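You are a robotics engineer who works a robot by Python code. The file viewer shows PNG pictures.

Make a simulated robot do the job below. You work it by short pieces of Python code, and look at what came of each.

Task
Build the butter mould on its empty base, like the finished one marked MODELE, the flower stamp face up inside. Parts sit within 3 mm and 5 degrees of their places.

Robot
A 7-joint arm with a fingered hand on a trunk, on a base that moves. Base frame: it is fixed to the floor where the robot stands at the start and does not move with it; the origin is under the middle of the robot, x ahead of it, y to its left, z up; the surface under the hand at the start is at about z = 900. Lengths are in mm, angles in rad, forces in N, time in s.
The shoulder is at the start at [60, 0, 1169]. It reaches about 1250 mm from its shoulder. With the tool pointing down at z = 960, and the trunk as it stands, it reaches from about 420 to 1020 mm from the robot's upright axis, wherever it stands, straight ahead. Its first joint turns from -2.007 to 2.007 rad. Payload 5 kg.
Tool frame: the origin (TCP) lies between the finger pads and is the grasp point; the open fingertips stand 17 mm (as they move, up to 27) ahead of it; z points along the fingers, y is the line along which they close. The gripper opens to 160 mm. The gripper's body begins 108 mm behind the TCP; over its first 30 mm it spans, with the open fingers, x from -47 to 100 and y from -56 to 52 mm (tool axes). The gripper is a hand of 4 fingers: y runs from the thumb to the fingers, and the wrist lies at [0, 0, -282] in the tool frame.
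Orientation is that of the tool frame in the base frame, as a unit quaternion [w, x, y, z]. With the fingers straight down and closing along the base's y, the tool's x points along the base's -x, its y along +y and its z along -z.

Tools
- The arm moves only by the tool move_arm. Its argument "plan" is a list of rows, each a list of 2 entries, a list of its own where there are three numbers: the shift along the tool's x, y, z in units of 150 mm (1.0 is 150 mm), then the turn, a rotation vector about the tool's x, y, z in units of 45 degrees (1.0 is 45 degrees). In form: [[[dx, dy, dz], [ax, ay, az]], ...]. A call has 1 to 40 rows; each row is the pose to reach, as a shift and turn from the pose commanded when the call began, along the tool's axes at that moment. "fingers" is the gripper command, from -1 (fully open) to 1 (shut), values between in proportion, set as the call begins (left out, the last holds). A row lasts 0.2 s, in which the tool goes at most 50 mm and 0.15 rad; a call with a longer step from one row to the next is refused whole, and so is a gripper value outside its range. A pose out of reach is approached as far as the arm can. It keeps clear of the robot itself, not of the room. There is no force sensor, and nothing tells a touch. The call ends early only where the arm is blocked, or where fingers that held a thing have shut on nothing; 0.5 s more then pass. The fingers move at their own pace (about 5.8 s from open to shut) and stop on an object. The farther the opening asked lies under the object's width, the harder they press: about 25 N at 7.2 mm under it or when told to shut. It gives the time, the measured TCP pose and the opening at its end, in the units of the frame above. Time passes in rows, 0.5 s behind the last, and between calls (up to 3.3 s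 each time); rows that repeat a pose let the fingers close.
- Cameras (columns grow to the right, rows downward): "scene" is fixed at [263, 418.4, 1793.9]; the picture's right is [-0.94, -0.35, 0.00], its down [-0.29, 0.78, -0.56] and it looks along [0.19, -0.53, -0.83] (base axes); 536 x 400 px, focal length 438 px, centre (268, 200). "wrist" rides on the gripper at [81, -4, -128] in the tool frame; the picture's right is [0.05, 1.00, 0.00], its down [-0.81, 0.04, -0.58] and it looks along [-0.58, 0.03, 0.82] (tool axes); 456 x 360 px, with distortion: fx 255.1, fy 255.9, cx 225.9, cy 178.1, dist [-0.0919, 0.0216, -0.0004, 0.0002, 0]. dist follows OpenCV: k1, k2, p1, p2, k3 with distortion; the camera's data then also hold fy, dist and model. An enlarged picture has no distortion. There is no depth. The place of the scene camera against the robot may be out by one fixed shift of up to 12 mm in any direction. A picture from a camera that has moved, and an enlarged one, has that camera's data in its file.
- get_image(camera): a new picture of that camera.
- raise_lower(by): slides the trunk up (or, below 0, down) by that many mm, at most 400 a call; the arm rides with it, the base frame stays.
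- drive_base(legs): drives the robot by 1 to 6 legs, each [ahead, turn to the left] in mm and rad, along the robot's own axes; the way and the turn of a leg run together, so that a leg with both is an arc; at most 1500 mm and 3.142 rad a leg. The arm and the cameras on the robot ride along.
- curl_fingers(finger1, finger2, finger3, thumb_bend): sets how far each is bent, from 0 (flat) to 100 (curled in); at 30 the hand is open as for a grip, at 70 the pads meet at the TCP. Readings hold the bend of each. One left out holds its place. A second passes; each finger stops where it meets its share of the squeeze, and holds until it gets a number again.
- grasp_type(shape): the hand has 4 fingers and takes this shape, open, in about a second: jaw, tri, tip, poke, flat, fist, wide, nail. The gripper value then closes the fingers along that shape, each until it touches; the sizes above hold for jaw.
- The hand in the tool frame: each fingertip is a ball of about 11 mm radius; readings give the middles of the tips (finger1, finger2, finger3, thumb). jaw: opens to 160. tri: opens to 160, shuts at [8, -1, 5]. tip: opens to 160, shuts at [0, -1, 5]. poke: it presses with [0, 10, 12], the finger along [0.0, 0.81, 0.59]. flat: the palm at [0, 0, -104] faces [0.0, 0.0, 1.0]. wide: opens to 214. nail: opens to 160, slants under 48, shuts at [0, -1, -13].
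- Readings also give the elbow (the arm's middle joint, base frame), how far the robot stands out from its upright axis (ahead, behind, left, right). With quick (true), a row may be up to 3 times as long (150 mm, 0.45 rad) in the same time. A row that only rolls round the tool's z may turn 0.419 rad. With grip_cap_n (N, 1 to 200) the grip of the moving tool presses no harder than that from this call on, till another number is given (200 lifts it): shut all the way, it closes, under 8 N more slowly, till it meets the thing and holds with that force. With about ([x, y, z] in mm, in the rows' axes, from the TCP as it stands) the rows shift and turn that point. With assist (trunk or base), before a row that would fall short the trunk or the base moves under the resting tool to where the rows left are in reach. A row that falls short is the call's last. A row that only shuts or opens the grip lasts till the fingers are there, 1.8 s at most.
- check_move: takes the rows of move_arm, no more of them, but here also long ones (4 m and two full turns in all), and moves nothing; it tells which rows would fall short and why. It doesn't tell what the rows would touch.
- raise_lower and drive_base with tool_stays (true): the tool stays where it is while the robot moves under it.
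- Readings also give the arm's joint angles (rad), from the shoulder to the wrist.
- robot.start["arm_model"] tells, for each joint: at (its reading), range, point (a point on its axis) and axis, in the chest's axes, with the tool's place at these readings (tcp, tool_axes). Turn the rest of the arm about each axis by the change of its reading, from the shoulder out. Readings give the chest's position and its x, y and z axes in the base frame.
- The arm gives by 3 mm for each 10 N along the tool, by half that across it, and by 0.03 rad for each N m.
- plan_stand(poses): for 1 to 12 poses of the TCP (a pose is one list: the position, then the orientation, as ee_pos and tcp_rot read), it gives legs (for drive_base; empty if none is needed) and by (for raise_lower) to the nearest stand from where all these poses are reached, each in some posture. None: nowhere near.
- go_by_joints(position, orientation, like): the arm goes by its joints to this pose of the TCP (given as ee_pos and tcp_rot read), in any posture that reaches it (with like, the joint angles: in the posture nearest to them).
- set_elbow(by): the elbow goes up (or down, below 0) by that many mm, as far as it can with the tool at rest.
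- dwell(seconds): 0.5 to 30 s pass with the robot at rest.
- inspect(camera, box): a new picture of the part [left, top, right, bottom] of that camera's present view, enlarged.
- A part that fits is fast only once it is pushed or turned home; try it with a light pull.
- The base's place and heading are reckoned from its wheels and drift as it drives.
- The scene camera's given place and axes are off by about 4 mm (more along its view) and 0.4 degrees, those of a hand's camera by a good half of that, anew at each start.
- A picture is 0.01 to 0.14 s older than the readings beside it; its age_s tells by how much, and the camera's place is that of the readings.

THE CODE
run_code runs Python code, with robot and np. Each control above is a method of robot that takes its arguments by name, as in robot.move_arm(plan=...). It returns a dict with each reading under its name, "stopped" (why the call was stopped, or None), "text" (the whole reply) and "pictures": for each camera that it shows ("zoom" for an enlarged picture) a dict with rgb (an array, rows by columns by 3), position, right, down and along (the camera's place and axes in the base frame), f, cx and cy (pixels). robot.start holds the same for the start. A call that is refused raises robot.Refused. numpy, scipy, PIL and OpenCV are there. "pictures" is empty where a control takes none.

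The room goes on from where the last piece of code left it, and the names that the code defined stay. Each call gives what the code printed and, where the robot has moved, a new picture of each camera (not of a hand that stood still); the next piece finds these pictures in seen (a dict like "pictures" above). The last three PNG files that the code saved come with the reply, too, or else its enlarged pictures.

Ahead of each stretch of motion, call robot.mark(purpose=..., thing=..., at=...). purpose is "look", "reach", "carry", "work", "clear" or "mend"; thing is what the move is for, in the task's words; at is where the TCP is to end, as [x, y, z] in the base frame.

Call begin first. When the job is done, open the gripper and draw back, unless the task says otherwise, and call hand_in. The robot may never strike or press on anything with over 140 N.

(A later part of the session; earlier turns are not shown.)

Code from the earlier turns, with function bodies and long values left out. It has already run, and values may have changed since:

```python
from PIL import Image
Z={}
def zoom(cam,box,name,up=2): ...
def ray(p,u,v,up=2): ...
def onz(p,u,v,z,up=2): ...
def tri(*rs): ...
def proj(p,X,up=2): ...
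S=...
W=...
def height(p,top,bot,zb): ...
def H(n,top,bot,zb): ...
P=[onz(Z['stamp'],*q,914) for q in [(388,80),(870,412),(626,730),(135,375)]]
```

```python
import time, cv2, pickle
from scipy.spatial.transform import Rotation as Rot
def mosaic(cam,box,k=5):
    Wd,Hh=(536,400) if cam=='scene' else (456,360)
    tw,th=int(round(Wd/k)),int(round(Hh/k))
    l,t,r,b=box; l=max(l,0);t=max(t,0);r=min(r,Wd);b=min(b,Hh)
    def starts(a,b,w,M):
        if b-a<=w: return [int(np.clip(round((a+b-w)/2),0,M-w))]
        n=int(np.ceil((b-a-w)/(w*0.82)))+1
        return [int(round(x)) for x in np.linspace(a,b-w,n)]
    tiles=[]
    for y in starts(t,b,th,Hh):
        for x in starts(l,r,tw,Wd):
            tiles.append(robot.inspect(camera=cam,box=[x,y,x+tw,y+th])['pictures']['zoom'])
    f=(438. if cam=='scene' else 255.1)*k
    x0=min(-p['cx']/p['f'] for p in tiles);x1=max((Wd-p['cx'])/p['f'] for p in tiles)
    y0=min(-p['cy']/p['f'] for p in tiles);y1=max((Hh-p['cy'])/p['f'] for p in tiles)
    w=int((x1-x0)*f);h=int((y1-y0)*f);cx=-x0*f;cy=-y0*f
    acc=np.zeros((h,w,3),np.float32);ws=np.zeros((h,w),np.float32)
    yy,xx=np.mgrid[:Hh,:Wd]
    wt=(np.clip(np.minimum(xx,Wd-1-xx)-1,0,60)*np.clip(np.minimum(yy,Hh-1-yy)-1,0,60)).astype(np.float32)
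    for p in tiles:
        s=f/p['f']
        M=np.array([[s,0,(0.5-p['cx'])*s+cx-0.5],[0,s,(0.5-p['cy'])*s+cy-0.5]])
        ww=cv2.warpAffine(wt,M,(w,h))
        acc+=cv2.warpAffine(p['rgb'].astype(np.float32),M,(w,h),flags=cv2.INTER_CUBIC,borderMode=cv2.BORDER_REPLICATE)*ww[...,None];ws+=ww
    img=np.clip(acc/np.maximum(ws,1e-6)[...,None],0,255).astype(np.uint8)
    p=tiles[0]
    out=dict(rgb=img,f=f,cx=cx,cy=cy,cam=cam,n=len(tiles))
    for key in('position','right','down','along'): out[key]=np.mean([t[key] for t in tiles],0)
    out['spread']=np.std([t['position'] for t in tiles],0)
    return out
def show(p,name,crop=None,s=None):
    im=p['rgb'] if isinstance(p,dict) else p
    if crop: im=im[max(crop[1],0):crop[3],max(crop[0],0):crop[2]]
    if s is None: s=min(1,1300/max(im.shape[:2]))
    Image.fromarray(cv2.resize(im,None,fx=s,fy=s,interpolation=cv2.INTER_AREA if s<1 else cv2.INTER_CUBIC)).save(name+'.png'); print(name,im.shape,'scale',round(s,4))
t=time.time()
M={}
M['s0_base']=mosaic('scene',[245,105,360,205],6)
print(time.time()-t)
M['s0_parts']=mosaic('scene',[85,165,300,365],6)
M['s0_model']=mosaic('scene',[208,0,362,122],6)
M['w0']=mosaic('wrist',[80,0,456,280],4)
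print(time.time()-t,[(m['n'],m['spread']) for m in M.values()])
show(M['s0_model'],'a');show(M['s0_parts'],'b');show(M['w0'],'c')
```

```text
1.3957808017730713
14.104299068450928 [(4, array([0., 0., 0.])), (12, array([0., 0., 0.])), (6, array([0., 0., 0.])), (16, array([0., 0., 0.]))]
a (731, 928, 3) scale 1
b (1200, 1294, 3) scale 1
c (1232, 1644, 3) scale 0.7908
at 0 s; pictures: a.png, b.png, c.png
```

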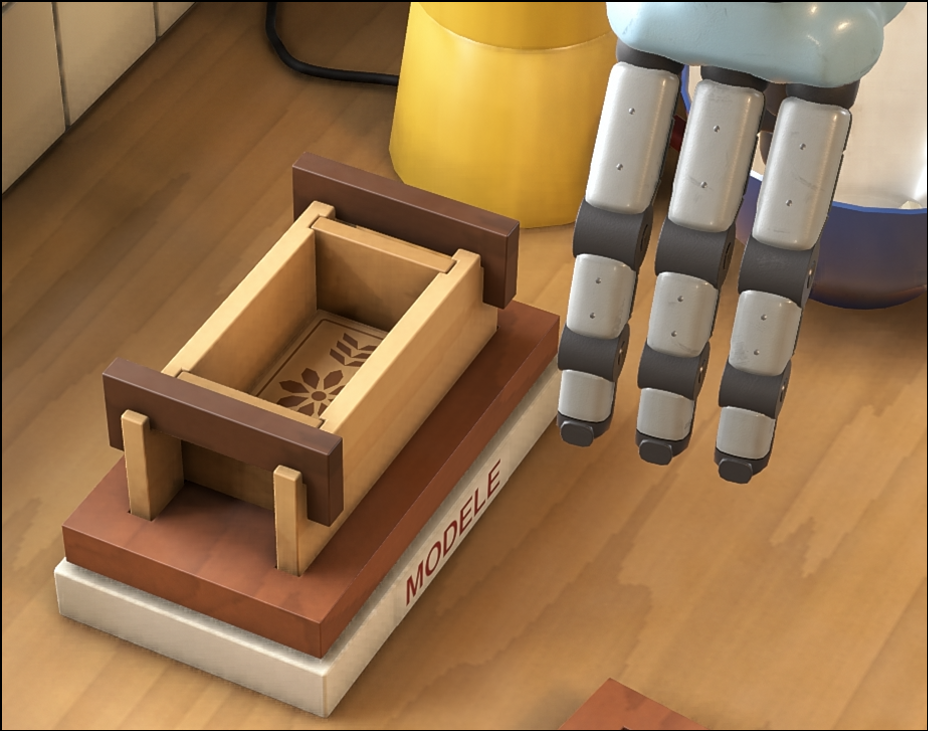

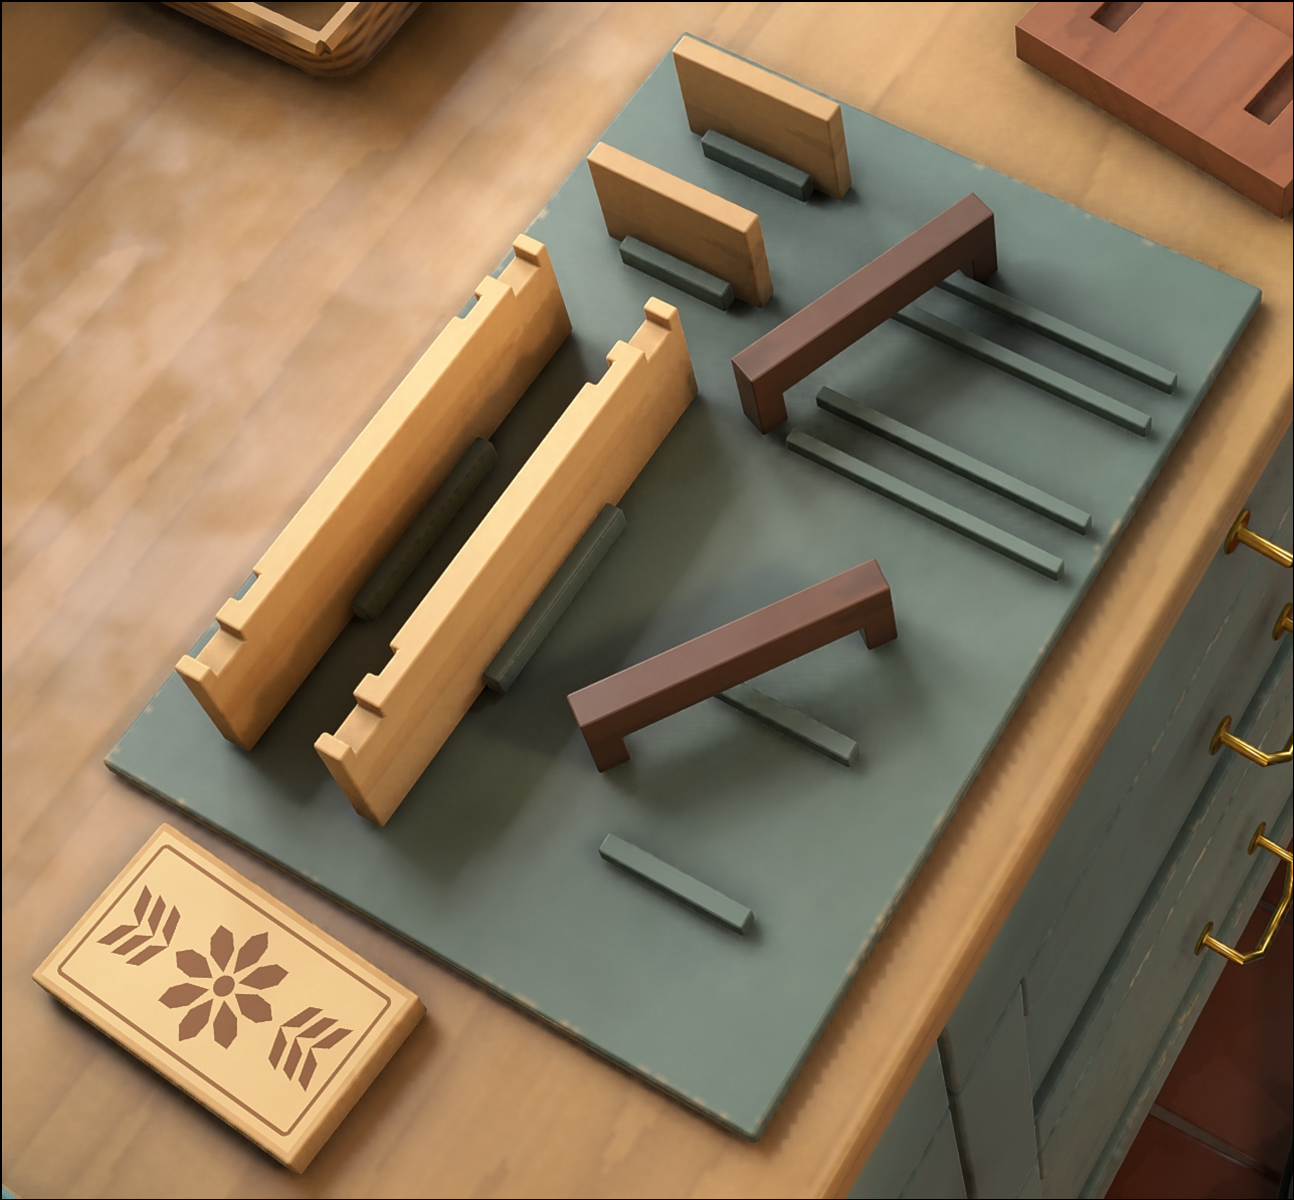

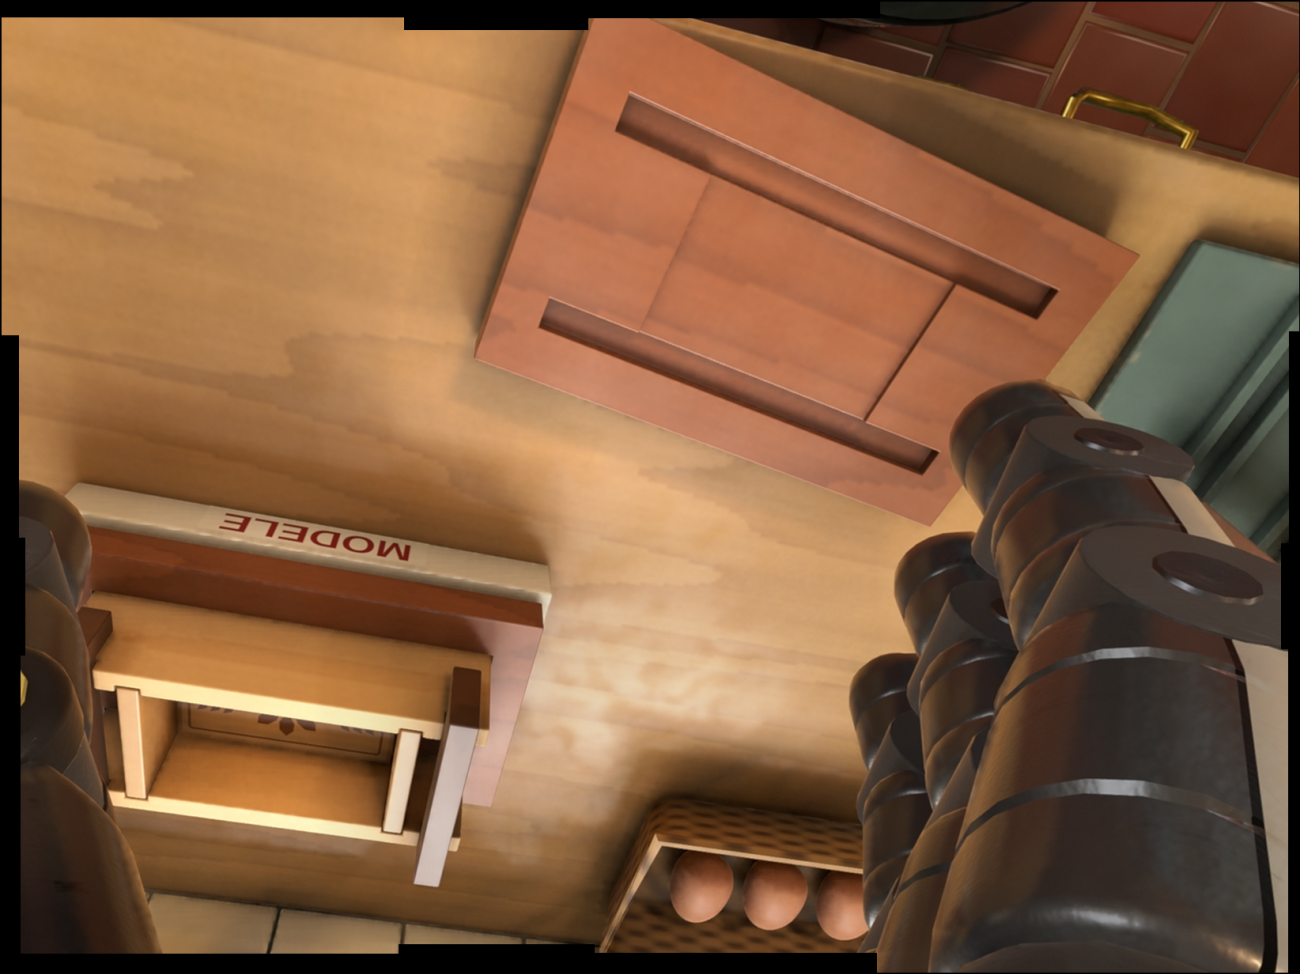

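```python
lib=r'''
import numpy as np, cv2
from scipy.spatial.transform import Rotation as Rot
from scipy.optimize import least_squares
from scipy.ndimage import map_coordinates, gaussian_filter1d
from PIL import Image
def loop(P): return [(P[i],P[(i+1)%len(P)]) for i in range(len(P))]
def rect(x0,x1,y0,y1,z): return loop([(x0,y0,z),(x1,y0,z),(x1,y1,z),(x0,y1,z)])
def boxe(x,y,z0,z1): return rect(-x,x,-y,y,z0)+rect(-x,x,-y,y,z1)+[((a*x,b*y,z0),(a*x,b*y,z1)) for a in(1,-1) for b in(1,-1)]
def geom(kind,D):
    g=lambda k:D[kind+'.'+k]
    L,W,H=g('L')/2,g('W')/2,g('H')
    if kind in('stamp','end','mat'):
        return np.array(boxe(L,W,0,H),float),[(-L,L,-W,W,0,H)]
    if kind=='base':
        sl,si,so,sd,rl,rd=[g(k) for k in('sl','si','so','sd','rl','rd')]
        E=boxe(L,W,0,H);B=[(-L,L,-W,W,0,H-sd),(-rl,rl,-si,si,0,H-rd)]
        for s in(1,-1):
            E+=[((-sl,s*so,H),(sl,s*so,H)),((-rl,s*si,H-rd),(rl,s*si,H-rd)),((s*rl,-si,H),(s*rl,si,H))]
            for t in(1,-1): E+=[((t*sl,s*si,H),(t*sl,s*so,H)),((t*rl,s*si,H),(t*sl,s*si,H))]
            B+=[(-L,L,*sorted((s*so,s*W)),0,H),(*sorted((s*sl,s*L)),-W,W,0,H),(*sorted((s*rl,s*L)),-si,si,0,H)]
        return np.array(E,float),B
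    if kind=='side': # grooves on +Y
        g0,g1,gd,n0,n1,nd=[g(k) for k in('g0','g1','gd','n0','n1','nd')]
        E=[((-n0,-W,H),(n0,-W,H)),((-g0,W,H),(g0,W,H)),((-L,-W,0),(L,-W,0)),((-g0,W,0),(g0,W,0))]
        B=[(-L,L,-W,W-gd,0,H-nd),(-n0,n0,-W,W-gd,0,H),(-g0,g0,-W,W,0,H)]
        for s in(1,-1):
            E+=rect(s*n1,s*L,-W,W,H)+[((s*L,-W,0),(s*L,W,0)),((s*L,W,0),(s*L,W,H)),((s*L,-W,0),(s*L,-W,H)),((s*g1,W,0),(s*L,W,0)),
              ((s*n0,-W,H),(s*n0,W,H)),((s*n0,W,H),(s*g1,W,H)),((s*g1,W,H),(s*g1,W-gd,H)),((s*g0,W,H),(s*g0,W-gd,H)),((s*g0,W-gd,H),(s*g1,W-gd,H)),
              ((s*g0,W,0),(s*g0,W,H)),((s*g1,W,0),(s*g1,W,H))]
            for w in(W,-W): E+=[((s*n0,w,H-nd),(s*n1,w,H-nd)),((s*n0,w,H-nd),(s*n0,w,H)),((s*n1,w,H-nd),(s*n1,w,H))]
            B+=[(*sorted((s*g1,s*L)),-W,W,0,H-nd),(*sorted((s*g1,s*n0)),-W,W,0,H),(*sorted((s*n1,s*L)),-W,W,0,H)]
        return np.array(E,float),B
    if kind=='clamp':
        li,lh=g('li'),g('lh')
        prof=[(-L,0),(-L,H),(L,H),(L,0),(li,0),(li,lh),(-li,lh),(-li,0)]
        E=[]
        for w in(W,-W): E+=loop([(x,w,z) for x,z in prof])
        E+=[((x,-W,z),(x,W,z)) for x,z in prof]
        return np.array(E,float),[(-L,L,-W,W,lh,H),(li,L,-W,W,0,H),(-L,-li,-W,W,0,H)]
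def Tm(p):
    T=np.eye(4);T[:3,:3]=Rot.from_euler('ZYX',[p[3],p[4],p[5]],degrees=True).as_matrix();T[:3,3]=p[:3];return T
def Tp(T): return np.r_[T[:3,3],Rot.from_matrix(T[:3,:3]).as_euler('ZYX',degrees=True)]
def ap(T,X): return X@T[:3,:3].T+T[:3,3]
def camT(m,d):
    R=np.array([m['right'],m['down'],m['along']]).T
    U,_,V=np.linalg.svd(R);R=U@V
    T=np.eye(4);T[:3,:3]=R@Rot.from_rotvec(np.radians(d[3:6])).as_matrix();T[:3,3]=m['position']+R@np.array(d[:3]);return T
def prj(m,C,X):
    Y=(X-C[:3,3])@C[:3,:3]
    return np.stack([m['cx']+m['f']*Y[...,0]/Y[...,2],m['cy']+m['f']*Y[...,1]/Y[...,2]],-1)
def depth(C,X): return (X-C[:3,3])@C[:3,2]
def hidden(o,X,occ,eps=0.15):
    h=np.zeros(len(X),bool)
    for T,B in occ:
        Ti=np.linalg.inv(T);oo=ap(Ti,o);d=ap(Ti,X)-oo;d[np.abs(d)<1e-9]=1e-9
        for b in B:
            lo=np.array(b[0::2])+eps;hi=np.array(b[1::2])-eps
            t0=(lo-oo)/d;t1=(hi-oo)/d
            a=np.minimum(t0,t1).max(1);c=np.maximum(t0,t1).min(1)
            h|=(a<c)&(a<1)&(c>0)
    return h
def hid_sph(o,X,S):
    h=np.zeros(len(X),bool);d=X-o;n=np.linalg.norm(d,axis=1);d=d/n[:,None]
    for c,r in S:
        t=np.clip(d@(c-o),0,n);h|=np.linalg.norm(o+d*t[:,None]-c,axis=1)<r
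    return h
def samples(m,C,T,E,occ,sph=(),step=9,trim=1.0):
    idx=[];ts=[]
    A=ap(T,E[:,0]);B=ap(T,E[:,1])
    for i in range(len(E)):
        Lm=np.linalg.norm(B[i]-A[i])
        if Lm<2.5*trim or min(depth(C,A[i]),depth(C,B[i]))<20: continue
        Lp=np.linalg.norm(prj(m,C,B[i])-prj(m,C,A[i]))*(1-2*trim/Lm);n=min(int(Lp/step),400)
        if n<1: continue
        t=trim/Lm+(np.arange(n)+.5)/n*(1-2*trim/Lm);idx+=[i]*n;ts+=list(t)
    idx=np.array(idx,int);ts=np.array(ts)
    if not len(idx): return idx,ts,np.zeros((0,2)),np.zeros((0,2))
    X=A[idx]+(B[idx]-A[idx])*ts[:,None];uv=prj(m,C,X)
    tg=prj(m,C,B[idx])-prj(m,C,A[idx]);tg/=np.linalg.norm(tg,axis=1)[:,None]
    h,w=m['rgb'].shape[:2]
    ok=(uv[:,0]>12)&(uv[:,0]<w-12)&(uv[:,1]>12)&(uv[:,1]<h-12)&~hidden(C[:3,3],X,occ)&~hid_sph(C[:3,3],X,sph)
    return idx[ok],ts[ok],uv[ok],tg[ok]
def search(m,uv,tg,r,thr=2.5):
    n=np.c_[-tg[:,1],tg[:,0]];s=np.arange(-r-2,r+2.01,0.25);a=np.arange(-4,4.1,1.)
    P=uv[:,None,None]+n[:,None,None]*s[None,:,None,None]+tg[:,None,None]*a[None,None,:,None]-0.5
    V=np.stack([map_coordinates(m['rgb'][...,c],[P[...,1],P[...,0]],order=1,output=np.float32).mean(2) for c in range(3)],-1)
    G=np.linalg.norm(gaussian_filter1d(V,2.8,axis=1,order=1),axis=2)*4
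    pk=np.zeros_like(G,bool);pk[:,1:-1]=(G[:,1:-1]>=G[:,2:])&(G[:,1:-1]>G[:,:-2]);pk[:,np.abs(s)>r]=False
    sc=G*pk*np.exp(-0.5*(s/(r*0.8))**2);j=np.clip(sc.argmax(1),1,len(s)-2);k=np.arange(len(j))
    y0,y1,y2=G[k,j-1],G[k,j],G[k,j+1];off=s[j]+0.25*np.clip(0.5*(y0-y2)/(y0-2*y1+y2-1e-9),-1,1)
    ok=(sc.max(1)>0)&(y1>thr)&(V.sum(2).min(1)>1)
    return uv+n*off[:,None],n,ok,y1
def draw(m,C,objs,D,occ,sph=(),crop=None,s=2,name='ov',pad=30,col=(0,255,0)):
    U=[]
    for kind,T in objs:
        U.append(samples(m,C,T,geom(kind,D)[0],occ,sph,step=4/s,trim=0.01)[2])
    U=np.vstack(U);h,w=m['rgb'].shape[:2]
    if crop is None: crop=[max(0,int(U[:,0].min()-pad)),max(0,int(U[:,1].min()-pad)),min(w,int(U[:,0].max()+pad)),min(h,int(U[:,1].max()+pad))]
    s=min(s,1400/max(crop[2]-crop[0],crop[3]-crop[1]))
    im=cv2.resize(m['rgb'][crop[1]:crop[3],crop[0]:crop[2]],None,fx=s,fy=s,interpolation=cv2.INTER_CUBIC if s>=1 else cv2.INTER_AREA)
    Q=np.floor((U-crop[:2])*s).astype(int);ok=(Q[:,0]>=0)&(Q[:,1]>=0)&(Q[:,0]<im.shape[1])&(Q[:,1]<im.shape[0])
    im[Q[ok,1],Q[ok,0]]=col
    if name: Image.fromarray(im).save(name+'.png');print(name,'crop',crop,'scale',round(s,3))
    return im
'''
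open('lib.py','w').write(lib);exec(lib)
m=M['s0_parts']
def P(u,v,z): return onz(m,u,v,z,1)
for n,pts,z in[('sideN',[(314,746),(337,757),(677,307),(653,295),(350,744),(384,697),(354,690),(368,673),(381,676),(402,650),(391,643),(584,383),(597,385),(612,365),(608,354),(619,340),(643,351),(666,321)],966),
  ('sideF',[(176,665),(198,678),(545,245),(522,233)],966),('end1',[(587,158),(599,142),(759,213),(747,229)],958),('end2',[(673,51),(684,35),(840,102),(829,118)],958),
  ('clA',[(731,360),(749,379),(993,211),(974,192)],945),('clB',[(567,697),(581,728),(889,587),(875,559)],945),('mat',[(104,764),(757,1137),(1262,289),(685,32)],906)]:
    Q=np.array([P(*q,z) for q in pts]);c=Q[:4].mean(0);e=[Q[i]-Q[i-1] for i in range(4)]
    ln=[np.linalg.norm(x) for x in e];a=e[int(np.argmax(ln))];a=a/np.linalg.norm(a)
    print(n,c,np.round(ln,1),round(np.degrees(np.arctan2(a[1],a[0])),1))
    if len(Q)>4: print(np.c_[(Q-c)@a,(Q-c)@np.array([-a[1],a[0],0])].T)
```

```text
sideN [608.6  87.4 966. ] [195.5   9.2 201.7  10.8] -98.7
[[-101.3 -100.7  101.   101.   -94.9  -75.9  -78.8  -71.6  -70.3  -59.2  -58.9   57.5   59.1   68.7   71.9   78.8   79.1   93.9]
 [   4.2   -5.    -5.     5.8   -5.9   -5.5    5.     4.7    0.1   -0.2    4.6    6.4    1.7    1.8    5.8    5.7   -4.7   -4.8]]
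sideF [667.2  78.9 966. ] [200.9   9.7 200.7  10.8] 81.6
end1 [617.1 -65.4 958. ] [72.8  8.6 73.1  8.4] 172.9
end2 [ 608.6 -124.6  958. ] [72.4  8.9 72.7  8.7] 172.8
clA [534.  -56.8 945. ] [117.5  11.1 117.2  11.8] 60.8
clB [519.7  96.4 945. ] [116.9  13.  116.5  12.3] 47.1
mat [558.7  35.4 906. ] [375.4 275.1 375.  274.7] 81.9
at 0 s; pictures: none, as the robot has not moved
```

```python
lib2=r'''
K6=['x','y','z','a','p','r']
def v6(V,n): return np.array([V.get(n+'.'+k,0.) for k in K6])
def set6(n,p):
    for k,x in zip(K6,p): PV[n+'.'+k]=float(x)
def n6(n,ks='xyzapr'): return [n+'.'+k for k in ks]
def dT(d):
    T=np.eye(4);T[:3,:3]=Rot.from_rotvec(np.radians(d[3:6])).as_matrix();T[:3,3]=d[:3];return T
def pose(V,n):
    kind,on=OB[n];p=v6(V,n)
    if on=='table': p[2]+=V['zt']
    elif on=='mat': p[2]+=V['zt']+V['mat.H']
    elif on=='world': pass
    elif on in OB: return pose(V,on)@Tm(p)
    else: return toolT(V,on)@Tm(p)
    return Tm(p)
def toolT(V,stop): return EE[stop]@dT(v6(V,'e_'+stop))
def cam(V,vn):
    m=M[vn]
    if m['cam']=='scene': return camT(m,v6(V,'cs'))
    st=m['stop']
    return toolT(V,st)@np.linalg.inv(EE[st])@camT(m,v6(V,'cw'))
def occl(V,vn): return [(pose(V,n),geom(OB[n][0],V)[1]) for n in M[vn]['objs']]
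def observe(pairs,r):
    obs=[]
    for vn,names in pairs:
        m=M[vn];C=cam(PV,vn);oc=occl(PV,vn)
        for n in names:
            idx,ts,uv,tg=samples(m,C,pose(PV,n),geom(OB[n][0],PV)[0],oc,m.get('sph',()))
            if len(idx)==0: continue
            q,nn,ok,g=search(m,uv,tg,r)
            if 'mask' in m: ok&=m['mask'][uv[:,1].astype(int),uv[:,0].astype(int)]
            if ok.sum(): obs.append((vn,n,idx[ok],ts[ok],q[ok],nn[ok]))
    return obs
def resid(V,obs):
    out=[];cc={};pc={};gc={}
    for vn,n,idx,ts,q,nn in obs:
        if vn not in cc: cc[vn]=cam(V,vn)
        if n not in pc: pc[n]=pose(V,n)
        k=OB[n][0]
        if k not in gc: gc[k]=geom(k,V)[0]
        E=gc[k];X=ap(pc[n],E[idx,0]+(E[idx,1]-E[idx,0])*ts[:,None])
        out.append(((prj(M[vn],cc[vn],X)-q)*nn).sum(1))
    return out
def fit(pairs,free,rs=(6,4,2.5),prior={},quiet=False):
    pr={**PRIOR,**prior};pk=[k for k in free if k in pr]
    for r in rs:
        obs=observe(pairs,r)
        def fun(x):
            V=dict(PV);V.update(zip(free,x))
            e=np.concatenate(resid(V,obs));c=max(0.6,r/4)
            e=np.sign(e)*c*np.sqrt(np.log1p((e/c)**2))
            return np.r_[e/2.0,[(V[k]-pr[k][0])/pr[k][1] for k in pk]]
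        x0=np.array([PV.get(k,0.) for k in free])
        s=least_squares(lambda d:fun(x0+d),np.zeros(len(free)),diff_step=None,x_scale='jac',max_nfev=25)
        PV.update(zip(free,map(float,x0+s.x)))
    sd=np.sqrt(np.diag(np.linalg.pinv(s.jac.T@s.jac)))
    if not quiet:
        print('; '.join(f'{o[0]}/{o[1]} n{len(e)} med{np.median(np.abs(e)):.2f}' for o,e in zip(obs,resid(PV,obs))))
        print(', '.join(f'{k}={PV[k]:.2f}±{d:.2f}' for k,d in zip(free,sd)))
def ov(vn,names=None,name='ov',**k):
    m=M[vn]
    return draw(m,cam(PV,vn),[(OB[n][0],pose(PV,n)) for n in (names or m['objs'])],PV,occl(PV,vn),m.get('sph',()),name=name,**k)
'''
open('lib2.py','w').write(lib2);exec(lib2)
PV={'zt':900.}
for k,d in dict(base=dict(L=248,W=137,H=21.5,sl=102,si=32.7,so=45.7,sd=8,rl=59.5,rd=2.5),side=dict(L=202,W=11,H=60,g0=58.5,g1=70,gd=4,n0=79,n1=94.5,nd=8),
   end=dict(L=73,W=9,H=52),clamp=dict(L=117,W=12.5,H=39,li=46,lh=20),stamp=dict(L=115,W=64,H=14.5),mat=dict(L=375,W=275,H=6)).items():
    for a,b in d.items(): PV[k+'.'+a]=float(b)
OB={'base':('base','table'),'mat':('mat','table'),'stamp0':('stamp','table'),'sN0':('side','mat'),'sF0':('side','mat'),'e10':('end','mat'),'e20':('end','mat'),'cA0':('clamp','mat'),'cB0':('clamp','mat')}
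for n,p in dict(base=(429.7,-308.7,0,72.9),mat=(558.7,35.4,0,81.9),stamp0=(636,258.5,0,-11.9),sN0=(608.6,87.4,0,-98.4),sF0=(667.2,78.9,0,-98.4),e10=(617.1,-65.4,0,-7.5),e20=(608.6,-124.6,0,-7.5),cA0=(534,-56.8,0,60.8),cB0=(519.7,96.4,0,47.1)).items(): set6(n,p)
PRIOR={}
for k in 'xyz': PRIOR['cs.'+k]=(0,9);PRIOR['cw.'+k]=(0,2.5)
for k in 'apr': PRIOR['cs.'+k]=(0,.35);PRIOR['cw.'+k]=(0,.22)
def eeT(r):
    q=r['tcp_rot'];T=np.eye(4);T[:3,:3]=Rot.from_quat([q[1],q[2],q[3],q[0]]).as_matrix();T[:3,3]=r['ee_pos'];return T
EE={'0':eeT(robot.start)};M['w0']['stop']='0'
parts0=['stamp0','sN0','sF0','e10','e20','cA0','cB0']
for v in M: M[v]['objs']=['base','mat']+parts0
dims=lambda *ks:[k for k in PV if k.split('.')[0] in ks and k.split('.')[1] not in K6 and k!='base.sd']
fr=sum([n6(n,'xya') for n in ['base','mat']+parts0],[])
pairs=[('s0_base',['base']),('s0_parts',['mat']+parts0)]
fit(pairs,fr,rs=(5,),quiet=True)
fit(pairs,fr+dims('base','side','end','clamp','stamp','mat'),rs=(4,3,2))
ov('s0_base',['base'],'a');ov('s0_parts',['sN0','sF0'],'b');ov('s0_parts',['e10','e20','cA0','cB0'],'c');
```

```text
s0_base/base n473 med0.22; s0_parts/mat n473 med0.32; s0_parts/stamp0 n136 med0.06; s0_parts/sN0 n190 med0.13; s0_parts/sF0 n189 med0.11; s0_parts/e10 n75 med0.18; s0_parts/e20 n75 med0.18; s0_parts/cA0 n120 med0.41; s0_parts/cB0 n137 med0.27
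base.x=429.83±0.10, base.y=-308.43±0.28, base.a=72.94±0.05, mat.x=559.92±0.18, mat.y=34.65±0.22, mat.a=81.74±0.03, stamp0.x=635.65±0.22, stamp0.y=258.44±0.11, stamp0.a=-11.98±0.12, sN0.x=607.72±0.23, sN0.y=88.40±0.29, sN0.a=-98.30±0.06, sF0.x=666.31±0.27, sF0.y=79.92±0.27, sF0.a=-98.28±0.07, e10.x=617.47±0.42, e10.y=-65.81±0.41, e10.a=-8.16±0.34, e20.x=608.86±0.41, e20.y=-125.09±0.46, e20.a=-8.17±0.38, cA0.x=532.84±0.30, cA0.y=-55.17±0.50, cA0.a=60.57±0.19, cB0.x=519.13±0.28, cB0.y=97.00±0.34, cB0.a=46.97±0.17, base.L=248.28±0.34, base.W=138.15±0.23, base.H=22.37±0.35, base.sl=102.13±0.42, base.si=32.93±0.11, base.so=46.27±0.11, base.rl=59.47±0.24, base.rd=2.81±0.36, side.L=201.52±0.34, side.W=10.85±0.11, side.H=62.41±0.26, side.g0=58.04±0.65, side.g1=70.49±0.79, side.gd=3.92±0.25, side.n0=79.48±0.38, side.n1=94.98±0.33, side.nd=7.95±0.33, end.L=73.26±0.53, end.W=9.37±0.21, end.H=50.72±0.52, clamp.L=116.52±0.30, clamp.W=13.11±0.19, clamp.H=41.91±0.69, clamp.li=46.39±0.28, clamp.lh=20.28±0.70, stamp.L=115.02±0.29, stamp.W=63.58±0.17, stamp.H=15.41±0.60, mat.L=374.97±0.31, mat.W=275.04±0.25, mat.H=5.36±0.53
a crop [24, 17, 674, 600] scale 2
b crop [144, 202, 727, 857] scale 2
c crop [537, 5, 1027, 803] scale 1.754
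at 0 s; pictures: a.png, b.png, c.png
```

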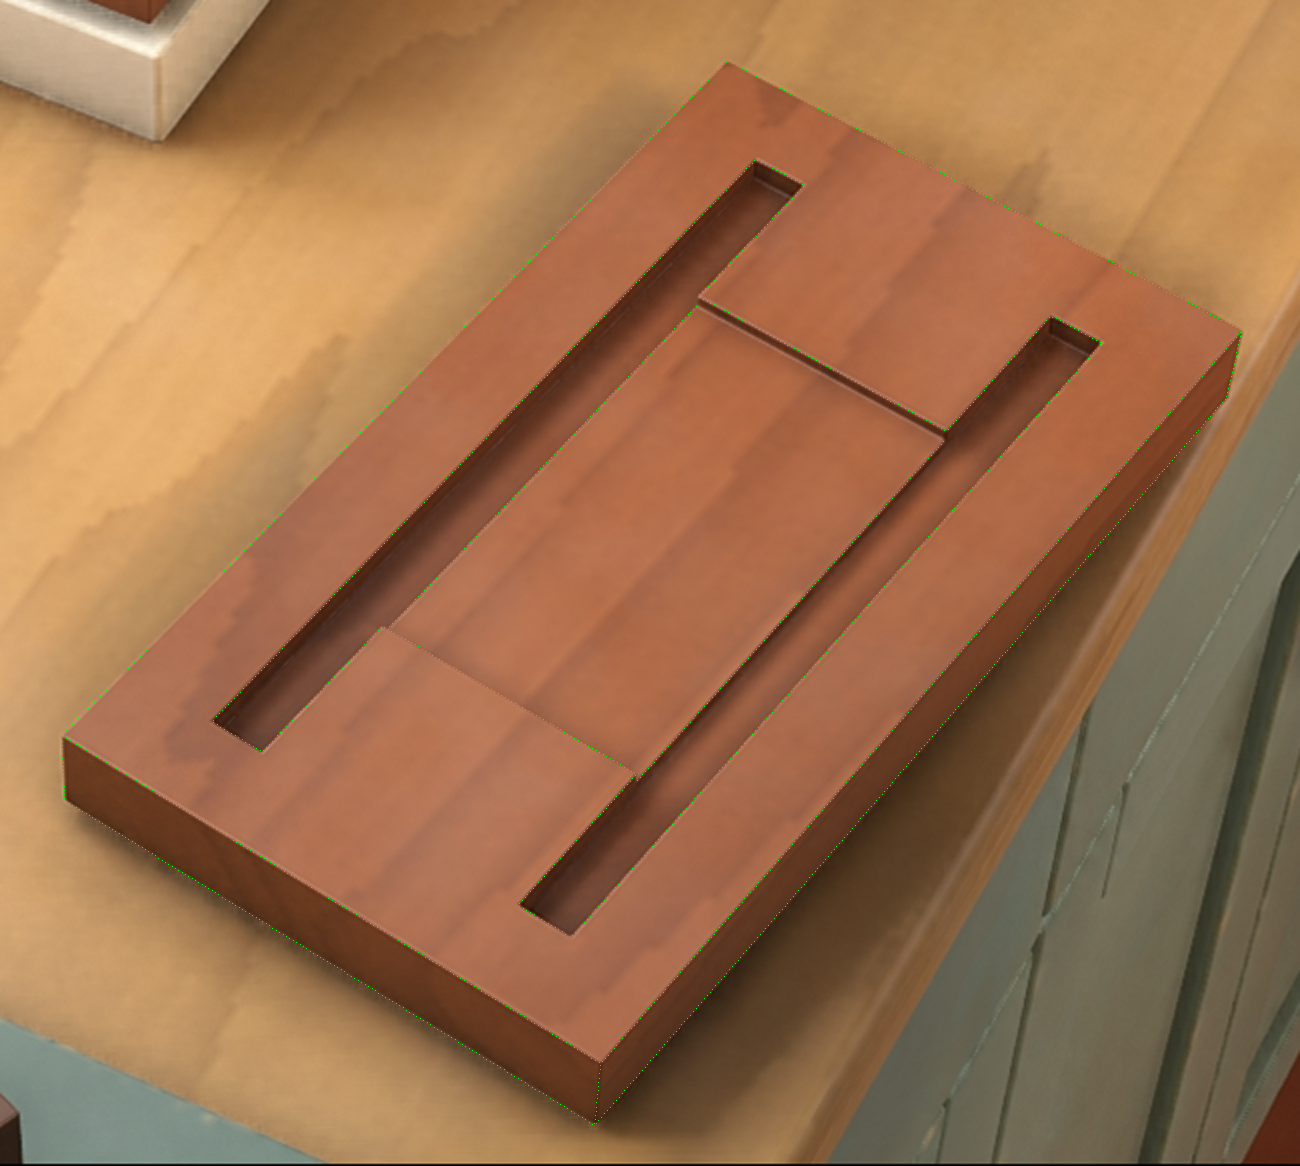

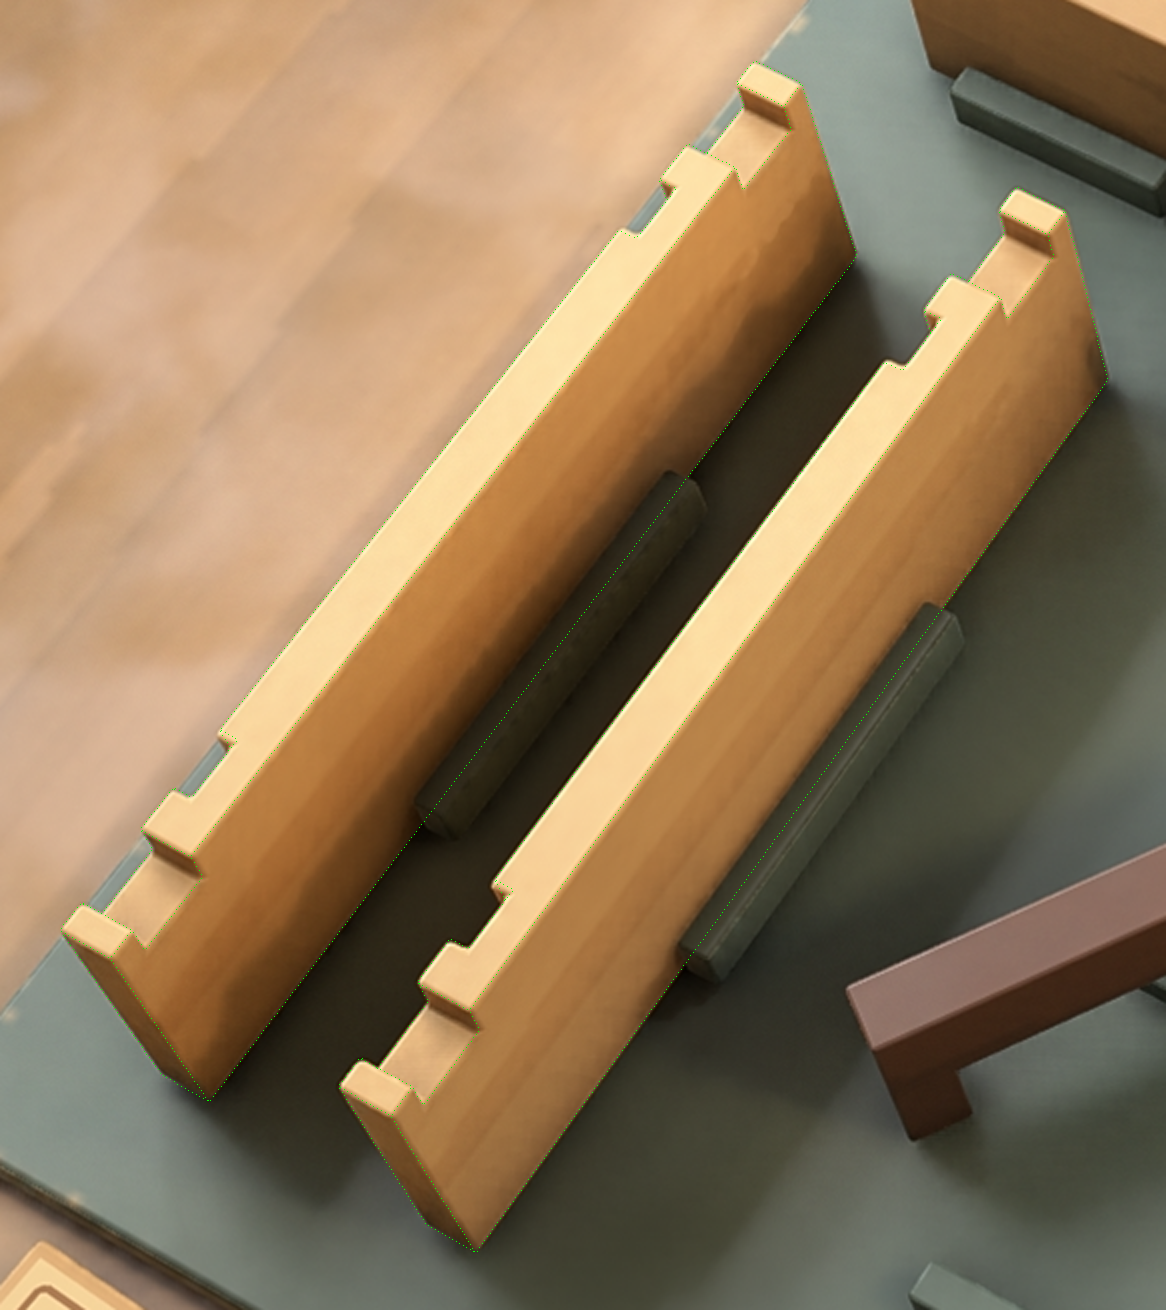

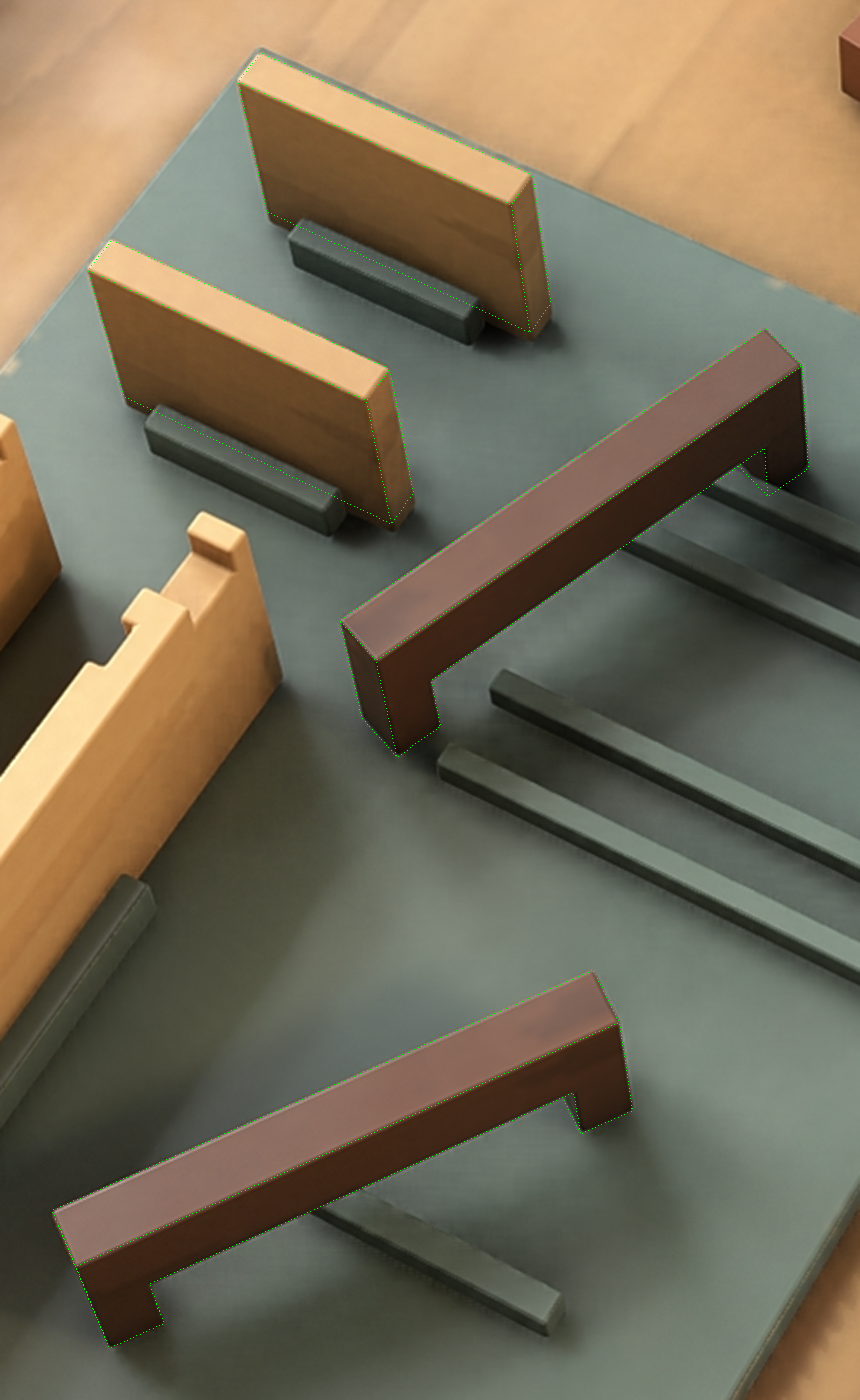

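```python
PV['end.H']=54
for n in('e10','e20'):
    p=v6(PV,n); top=np.array([p[0],p[1],905.36+50.72]);o=M['s0_parts']['position'];q=o+(top-o)*(905.36+54-o[2])/(top[2]-o[2]);set6(n,[q[0],q[1]])
m=M['s0_model']
print(height(m,(654,1344),(654,1432),900),height(m,(644,1250),(646,1314),922))
Q=np.array([onz(m,*q,944.5,1) for q in[(62,526),(322,625),(559,316)]]);print(Q,np.linalg.norm(Q[0]-Q[1]),np.linalg.norm(Q[2]-Q[1]))
c=(Q[0]+Q[2])/2;a=np.degrees(np.arctan2(*(Q[1]-Q[2])[[1,0]]))
OB['mb']=('base','table');set6('mb',(c[0],c[1],22,a))
for n,k,p in[('ms1','side',(0,-39.6,14.4,0)),('ms2','side',(0,39.6,14.4,180)),('me1','end',(64.3,0,22.4,90)),('me2','end',(-64.3,0,22.4,90)),('mc1','clamp',(87.2,0,48.5,90)),('mc2','clamp',(-87.2,0,48.5,90)),('mst','stamp',(0,0,19.6,0))]:
    OB[n]=(k,'mb');set6(n,p)
mod=['mb','ms1','ms2','me1','me2','mc1','mc2','mst']
for v in('s0_model','w0'): M[v]['objs']=['base','mat']+mod
fit([('s0_model',mod)],n6('mb','xyza'),rs=(6,4,2))
ov('s0_model',mod,'a')
# coarse tie by the hand-picked base corners
def fun(x):
    V=dict(PV);V.update(zip(fr,x));T=pose(V,'base');L,Wd,Hh=V['base.L']/2,V['base.W']/2,V['base.H']
    X=ap(T,np.array([(-L,Wd,Hh),(-L,-Wd,Hh),(L,-Wd,Hh),(L,Wd,Hh)]))
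    a=prj(Z['base'],camT(Z['base'],v6(V,'cs')),X)-np.array(S[:4])/2
    b=prj(Z['wbase'],camT(Z['wbase'],v6(V,'cw')),X)-np.array(W[:4])/2
    return np.r_[a.ravel(),b.ravel()]
fr=['zt','base.x','base.y','base.a']+n6('cs','xyz')
s=least_squares(fun,[PV.get(k,0) for k in fr]);print(dict(zip(fr,s.x.round(2))),s.fun)
print(camT(Z['base'],np.r_[s.x[4:],0,0,0])[:3,3]-Z['base']['position'])
# fingertips in the scene camera
tips=ap(EE['0'],np.array(robot.start['fingertips']));print(proj(m,tips,1),prj(m,camT(m,np.r_[s.x[4:],0,0,0]),tips))
```

```text
(array([ 581.5, -399.7,  900. ]), array([ 581.3, -399.7,  928.4]), [0.15783370339485947, 0.1578337033947438]) (array([ 588.7, -414.3,  922. ]), array([ 588.8, -414.3,  942.1]), [0.10514453552362006, 0.10514453552348303])
[[ 726.5 -431.4  944.5]
 [ 588.  -411.9  944.5]
 [ 553.7 -659.8  944.5]] 139.87533739392376 250.29506770092993
s0_model/mb n208 med0.47; s0_model/ms1 n87 med0.27; s0_model/ms2 n78 med1.02; s0_model/me1 n29 med0.48; s0_model/me2 n32 med0.53; s0_model/mc1 n98 med0.62; s0_model/mc2 n87 med0.70; s0_model/mst n13 med2.03
mb.x=634.88±0.29, mb.y=-532.41±0.73, mb.z=35.02±0.64, mb.a=81.77±0.06
a crop [29, 121, 591, 689] scale 2
{'zt': np.float64(273.64), 'base.x': np.float64(569.35), 'base.y': np.float64(-98.85), 'base.a': np.float64(62.5), 'cs.x': np.float64(-312.32), 'cs.y': np.float64(618.7), 'cs.z': np.float64(-962.81)} [  74.3  156.8 -184.1    2.4  -83.8 -167.7  183.8   10.6  142.3  -99.5   31.7  161.3 -178.8   77.4  -19.1 -126.4]
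[ -69.8 1094.8  451.5]
[[731.  443.9]
 [649.4 425.1]
 [571.2 406.8]
 [782.  136.7]] [[ 974.   -24.5]
 [ 932.6  -32.6]
 [ 892.6  -40.4]
 [ 988.8 -162.1]]
at 0 s; pictures: a.png
```

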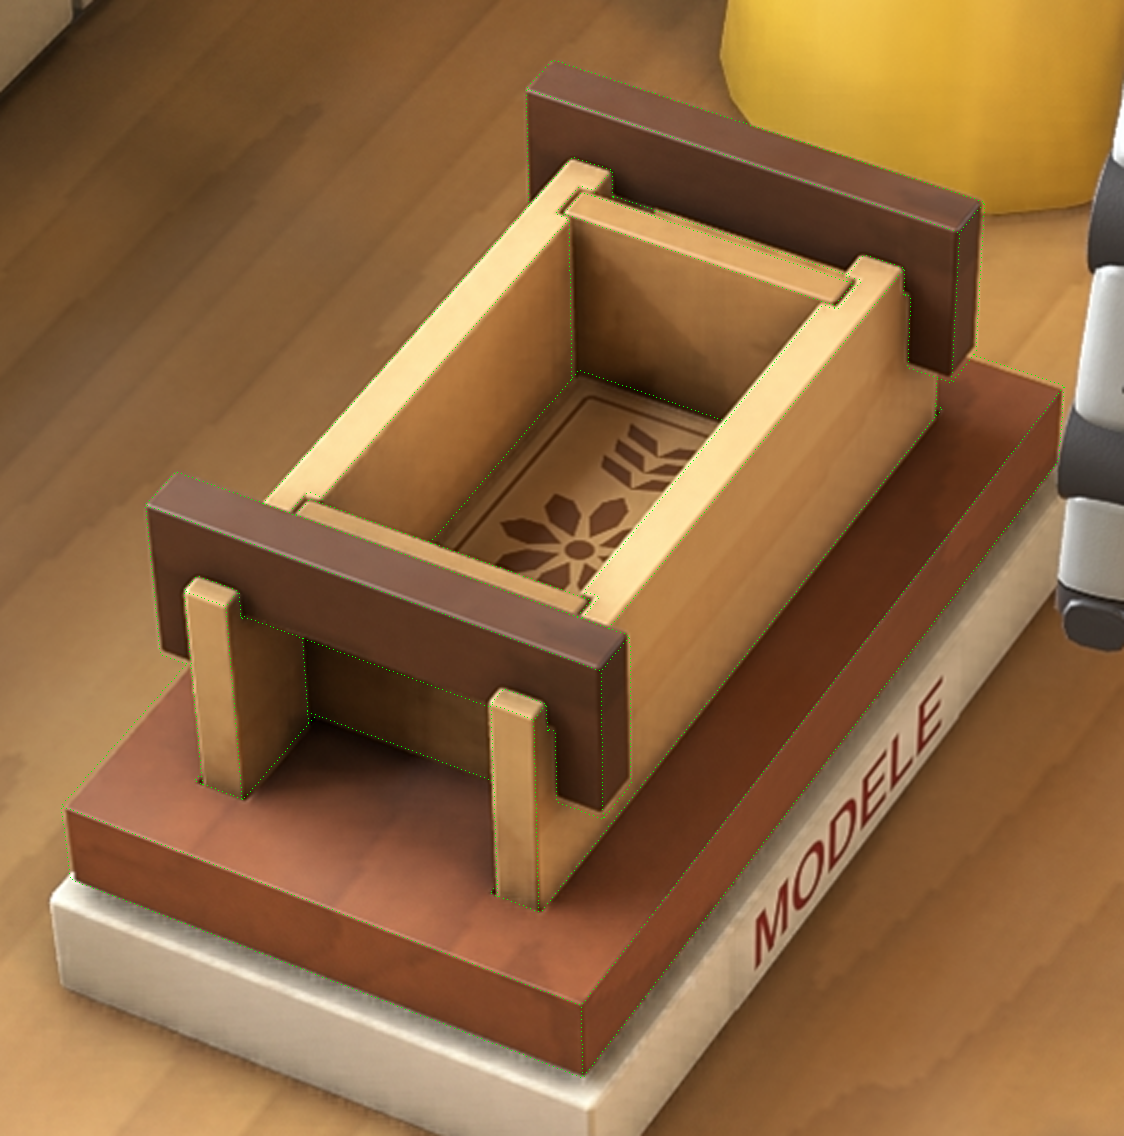

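```python
def fun(x):
    V=dict(PV);V.update(zip(fr,x));T=pose(V,'base');L,Wd,Hh=V['base.L']/2,V['base.W']/2,V['base.H']
    X=ap(T,np.array([(-L,-Wd,Hh),(-L,Wd,Hh),(L,Wd,Hh),(L,-Wd,Hh)]))
    a=prj(Z['base'],camT(Z['base'],v6(V,'cs')),X)-np.array(S[:4])/2
    b=prj(Z['wbase'],camT(Z['wbase'],v6(V,'cw')),X)-np.array(W[:4])/2
    return np.r_[a.ravel(),b.ravel()]
fr=['zt','base.x','base.y','base.a']+n6('cs','xyz')
s=least_squares(fun,[PV.get(k,0) for k in fr]);print(dict(zip(fr,s.x.round(2))),s.fun)
sh=camT(Z['base'],np.r_[s.x[4:],0,0,0])[:3,3]-Z['base']['position'];print(sh)
print(prj(m,camT(m,np.r_[s.x[4:],0,0,0]),tips))
set6('cs',s.x[4:]);PV['zt']+=sh[2]
for n in['base','mat','mb']+parts0: PV[n+'.x']+=sh[0];PV[n+'.y']+=sh[1]
def handsph(r):
    T=eeT(r);out=[]
    for i,t in enumerate(np.array(r['fingertips'])):
        sg=-1 if i==3 else 1
        b=np.array([[30,0,-30,0][i],sg*45,-104.]);k=t+[0,sg*3,-25];k2=(k+b)/2+[0,sg*8,0]
        for A,B,r0,r1 in[(t,k,13.5,16),(k,k2,16,20),(k2,b,20,20)]:
            for u in np.linspace(0,1,5): out.append((ap(T,A+(B-A)*u),r0+(r1-r0)*u))
    for z in(-140,-180,-220,-260,-300): out.append((ap(T,np.array([0,0,z])),62))
    return out
M['w0']['sph']=handsph(robot.start)[:-5];M['s0_model']['sph']=handsph(robot.start)
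ov('w0',['base']+mod,'a',s=1)
```

```text
{'zt': np.float64(904.8), 'base.x': np.float64(435.9), 'base.y': np.float64(-304.02), 'base.a': np.float64(72.81), 'cs.x': np.float64(-7.52), 'cs.y': np.float64(-0.86), 'cs.z': np.float64(-7.4)} [-0.5  0.1  0.3  0.6  0.1  0.6  0.1 -1.3 -0.2  1.3  0.5 -0.3 -0.2 -0.6 -0.2 -0.3]
[5.9 5.8 6.6]
[[748.8 452.1]
 [667.6 433.4]
 [589.9 415.2]
 [797.8 146.3]]
a crop [40, 0, 1476, 1158] scale 0.975
at 0 s; pictures: a.png
```

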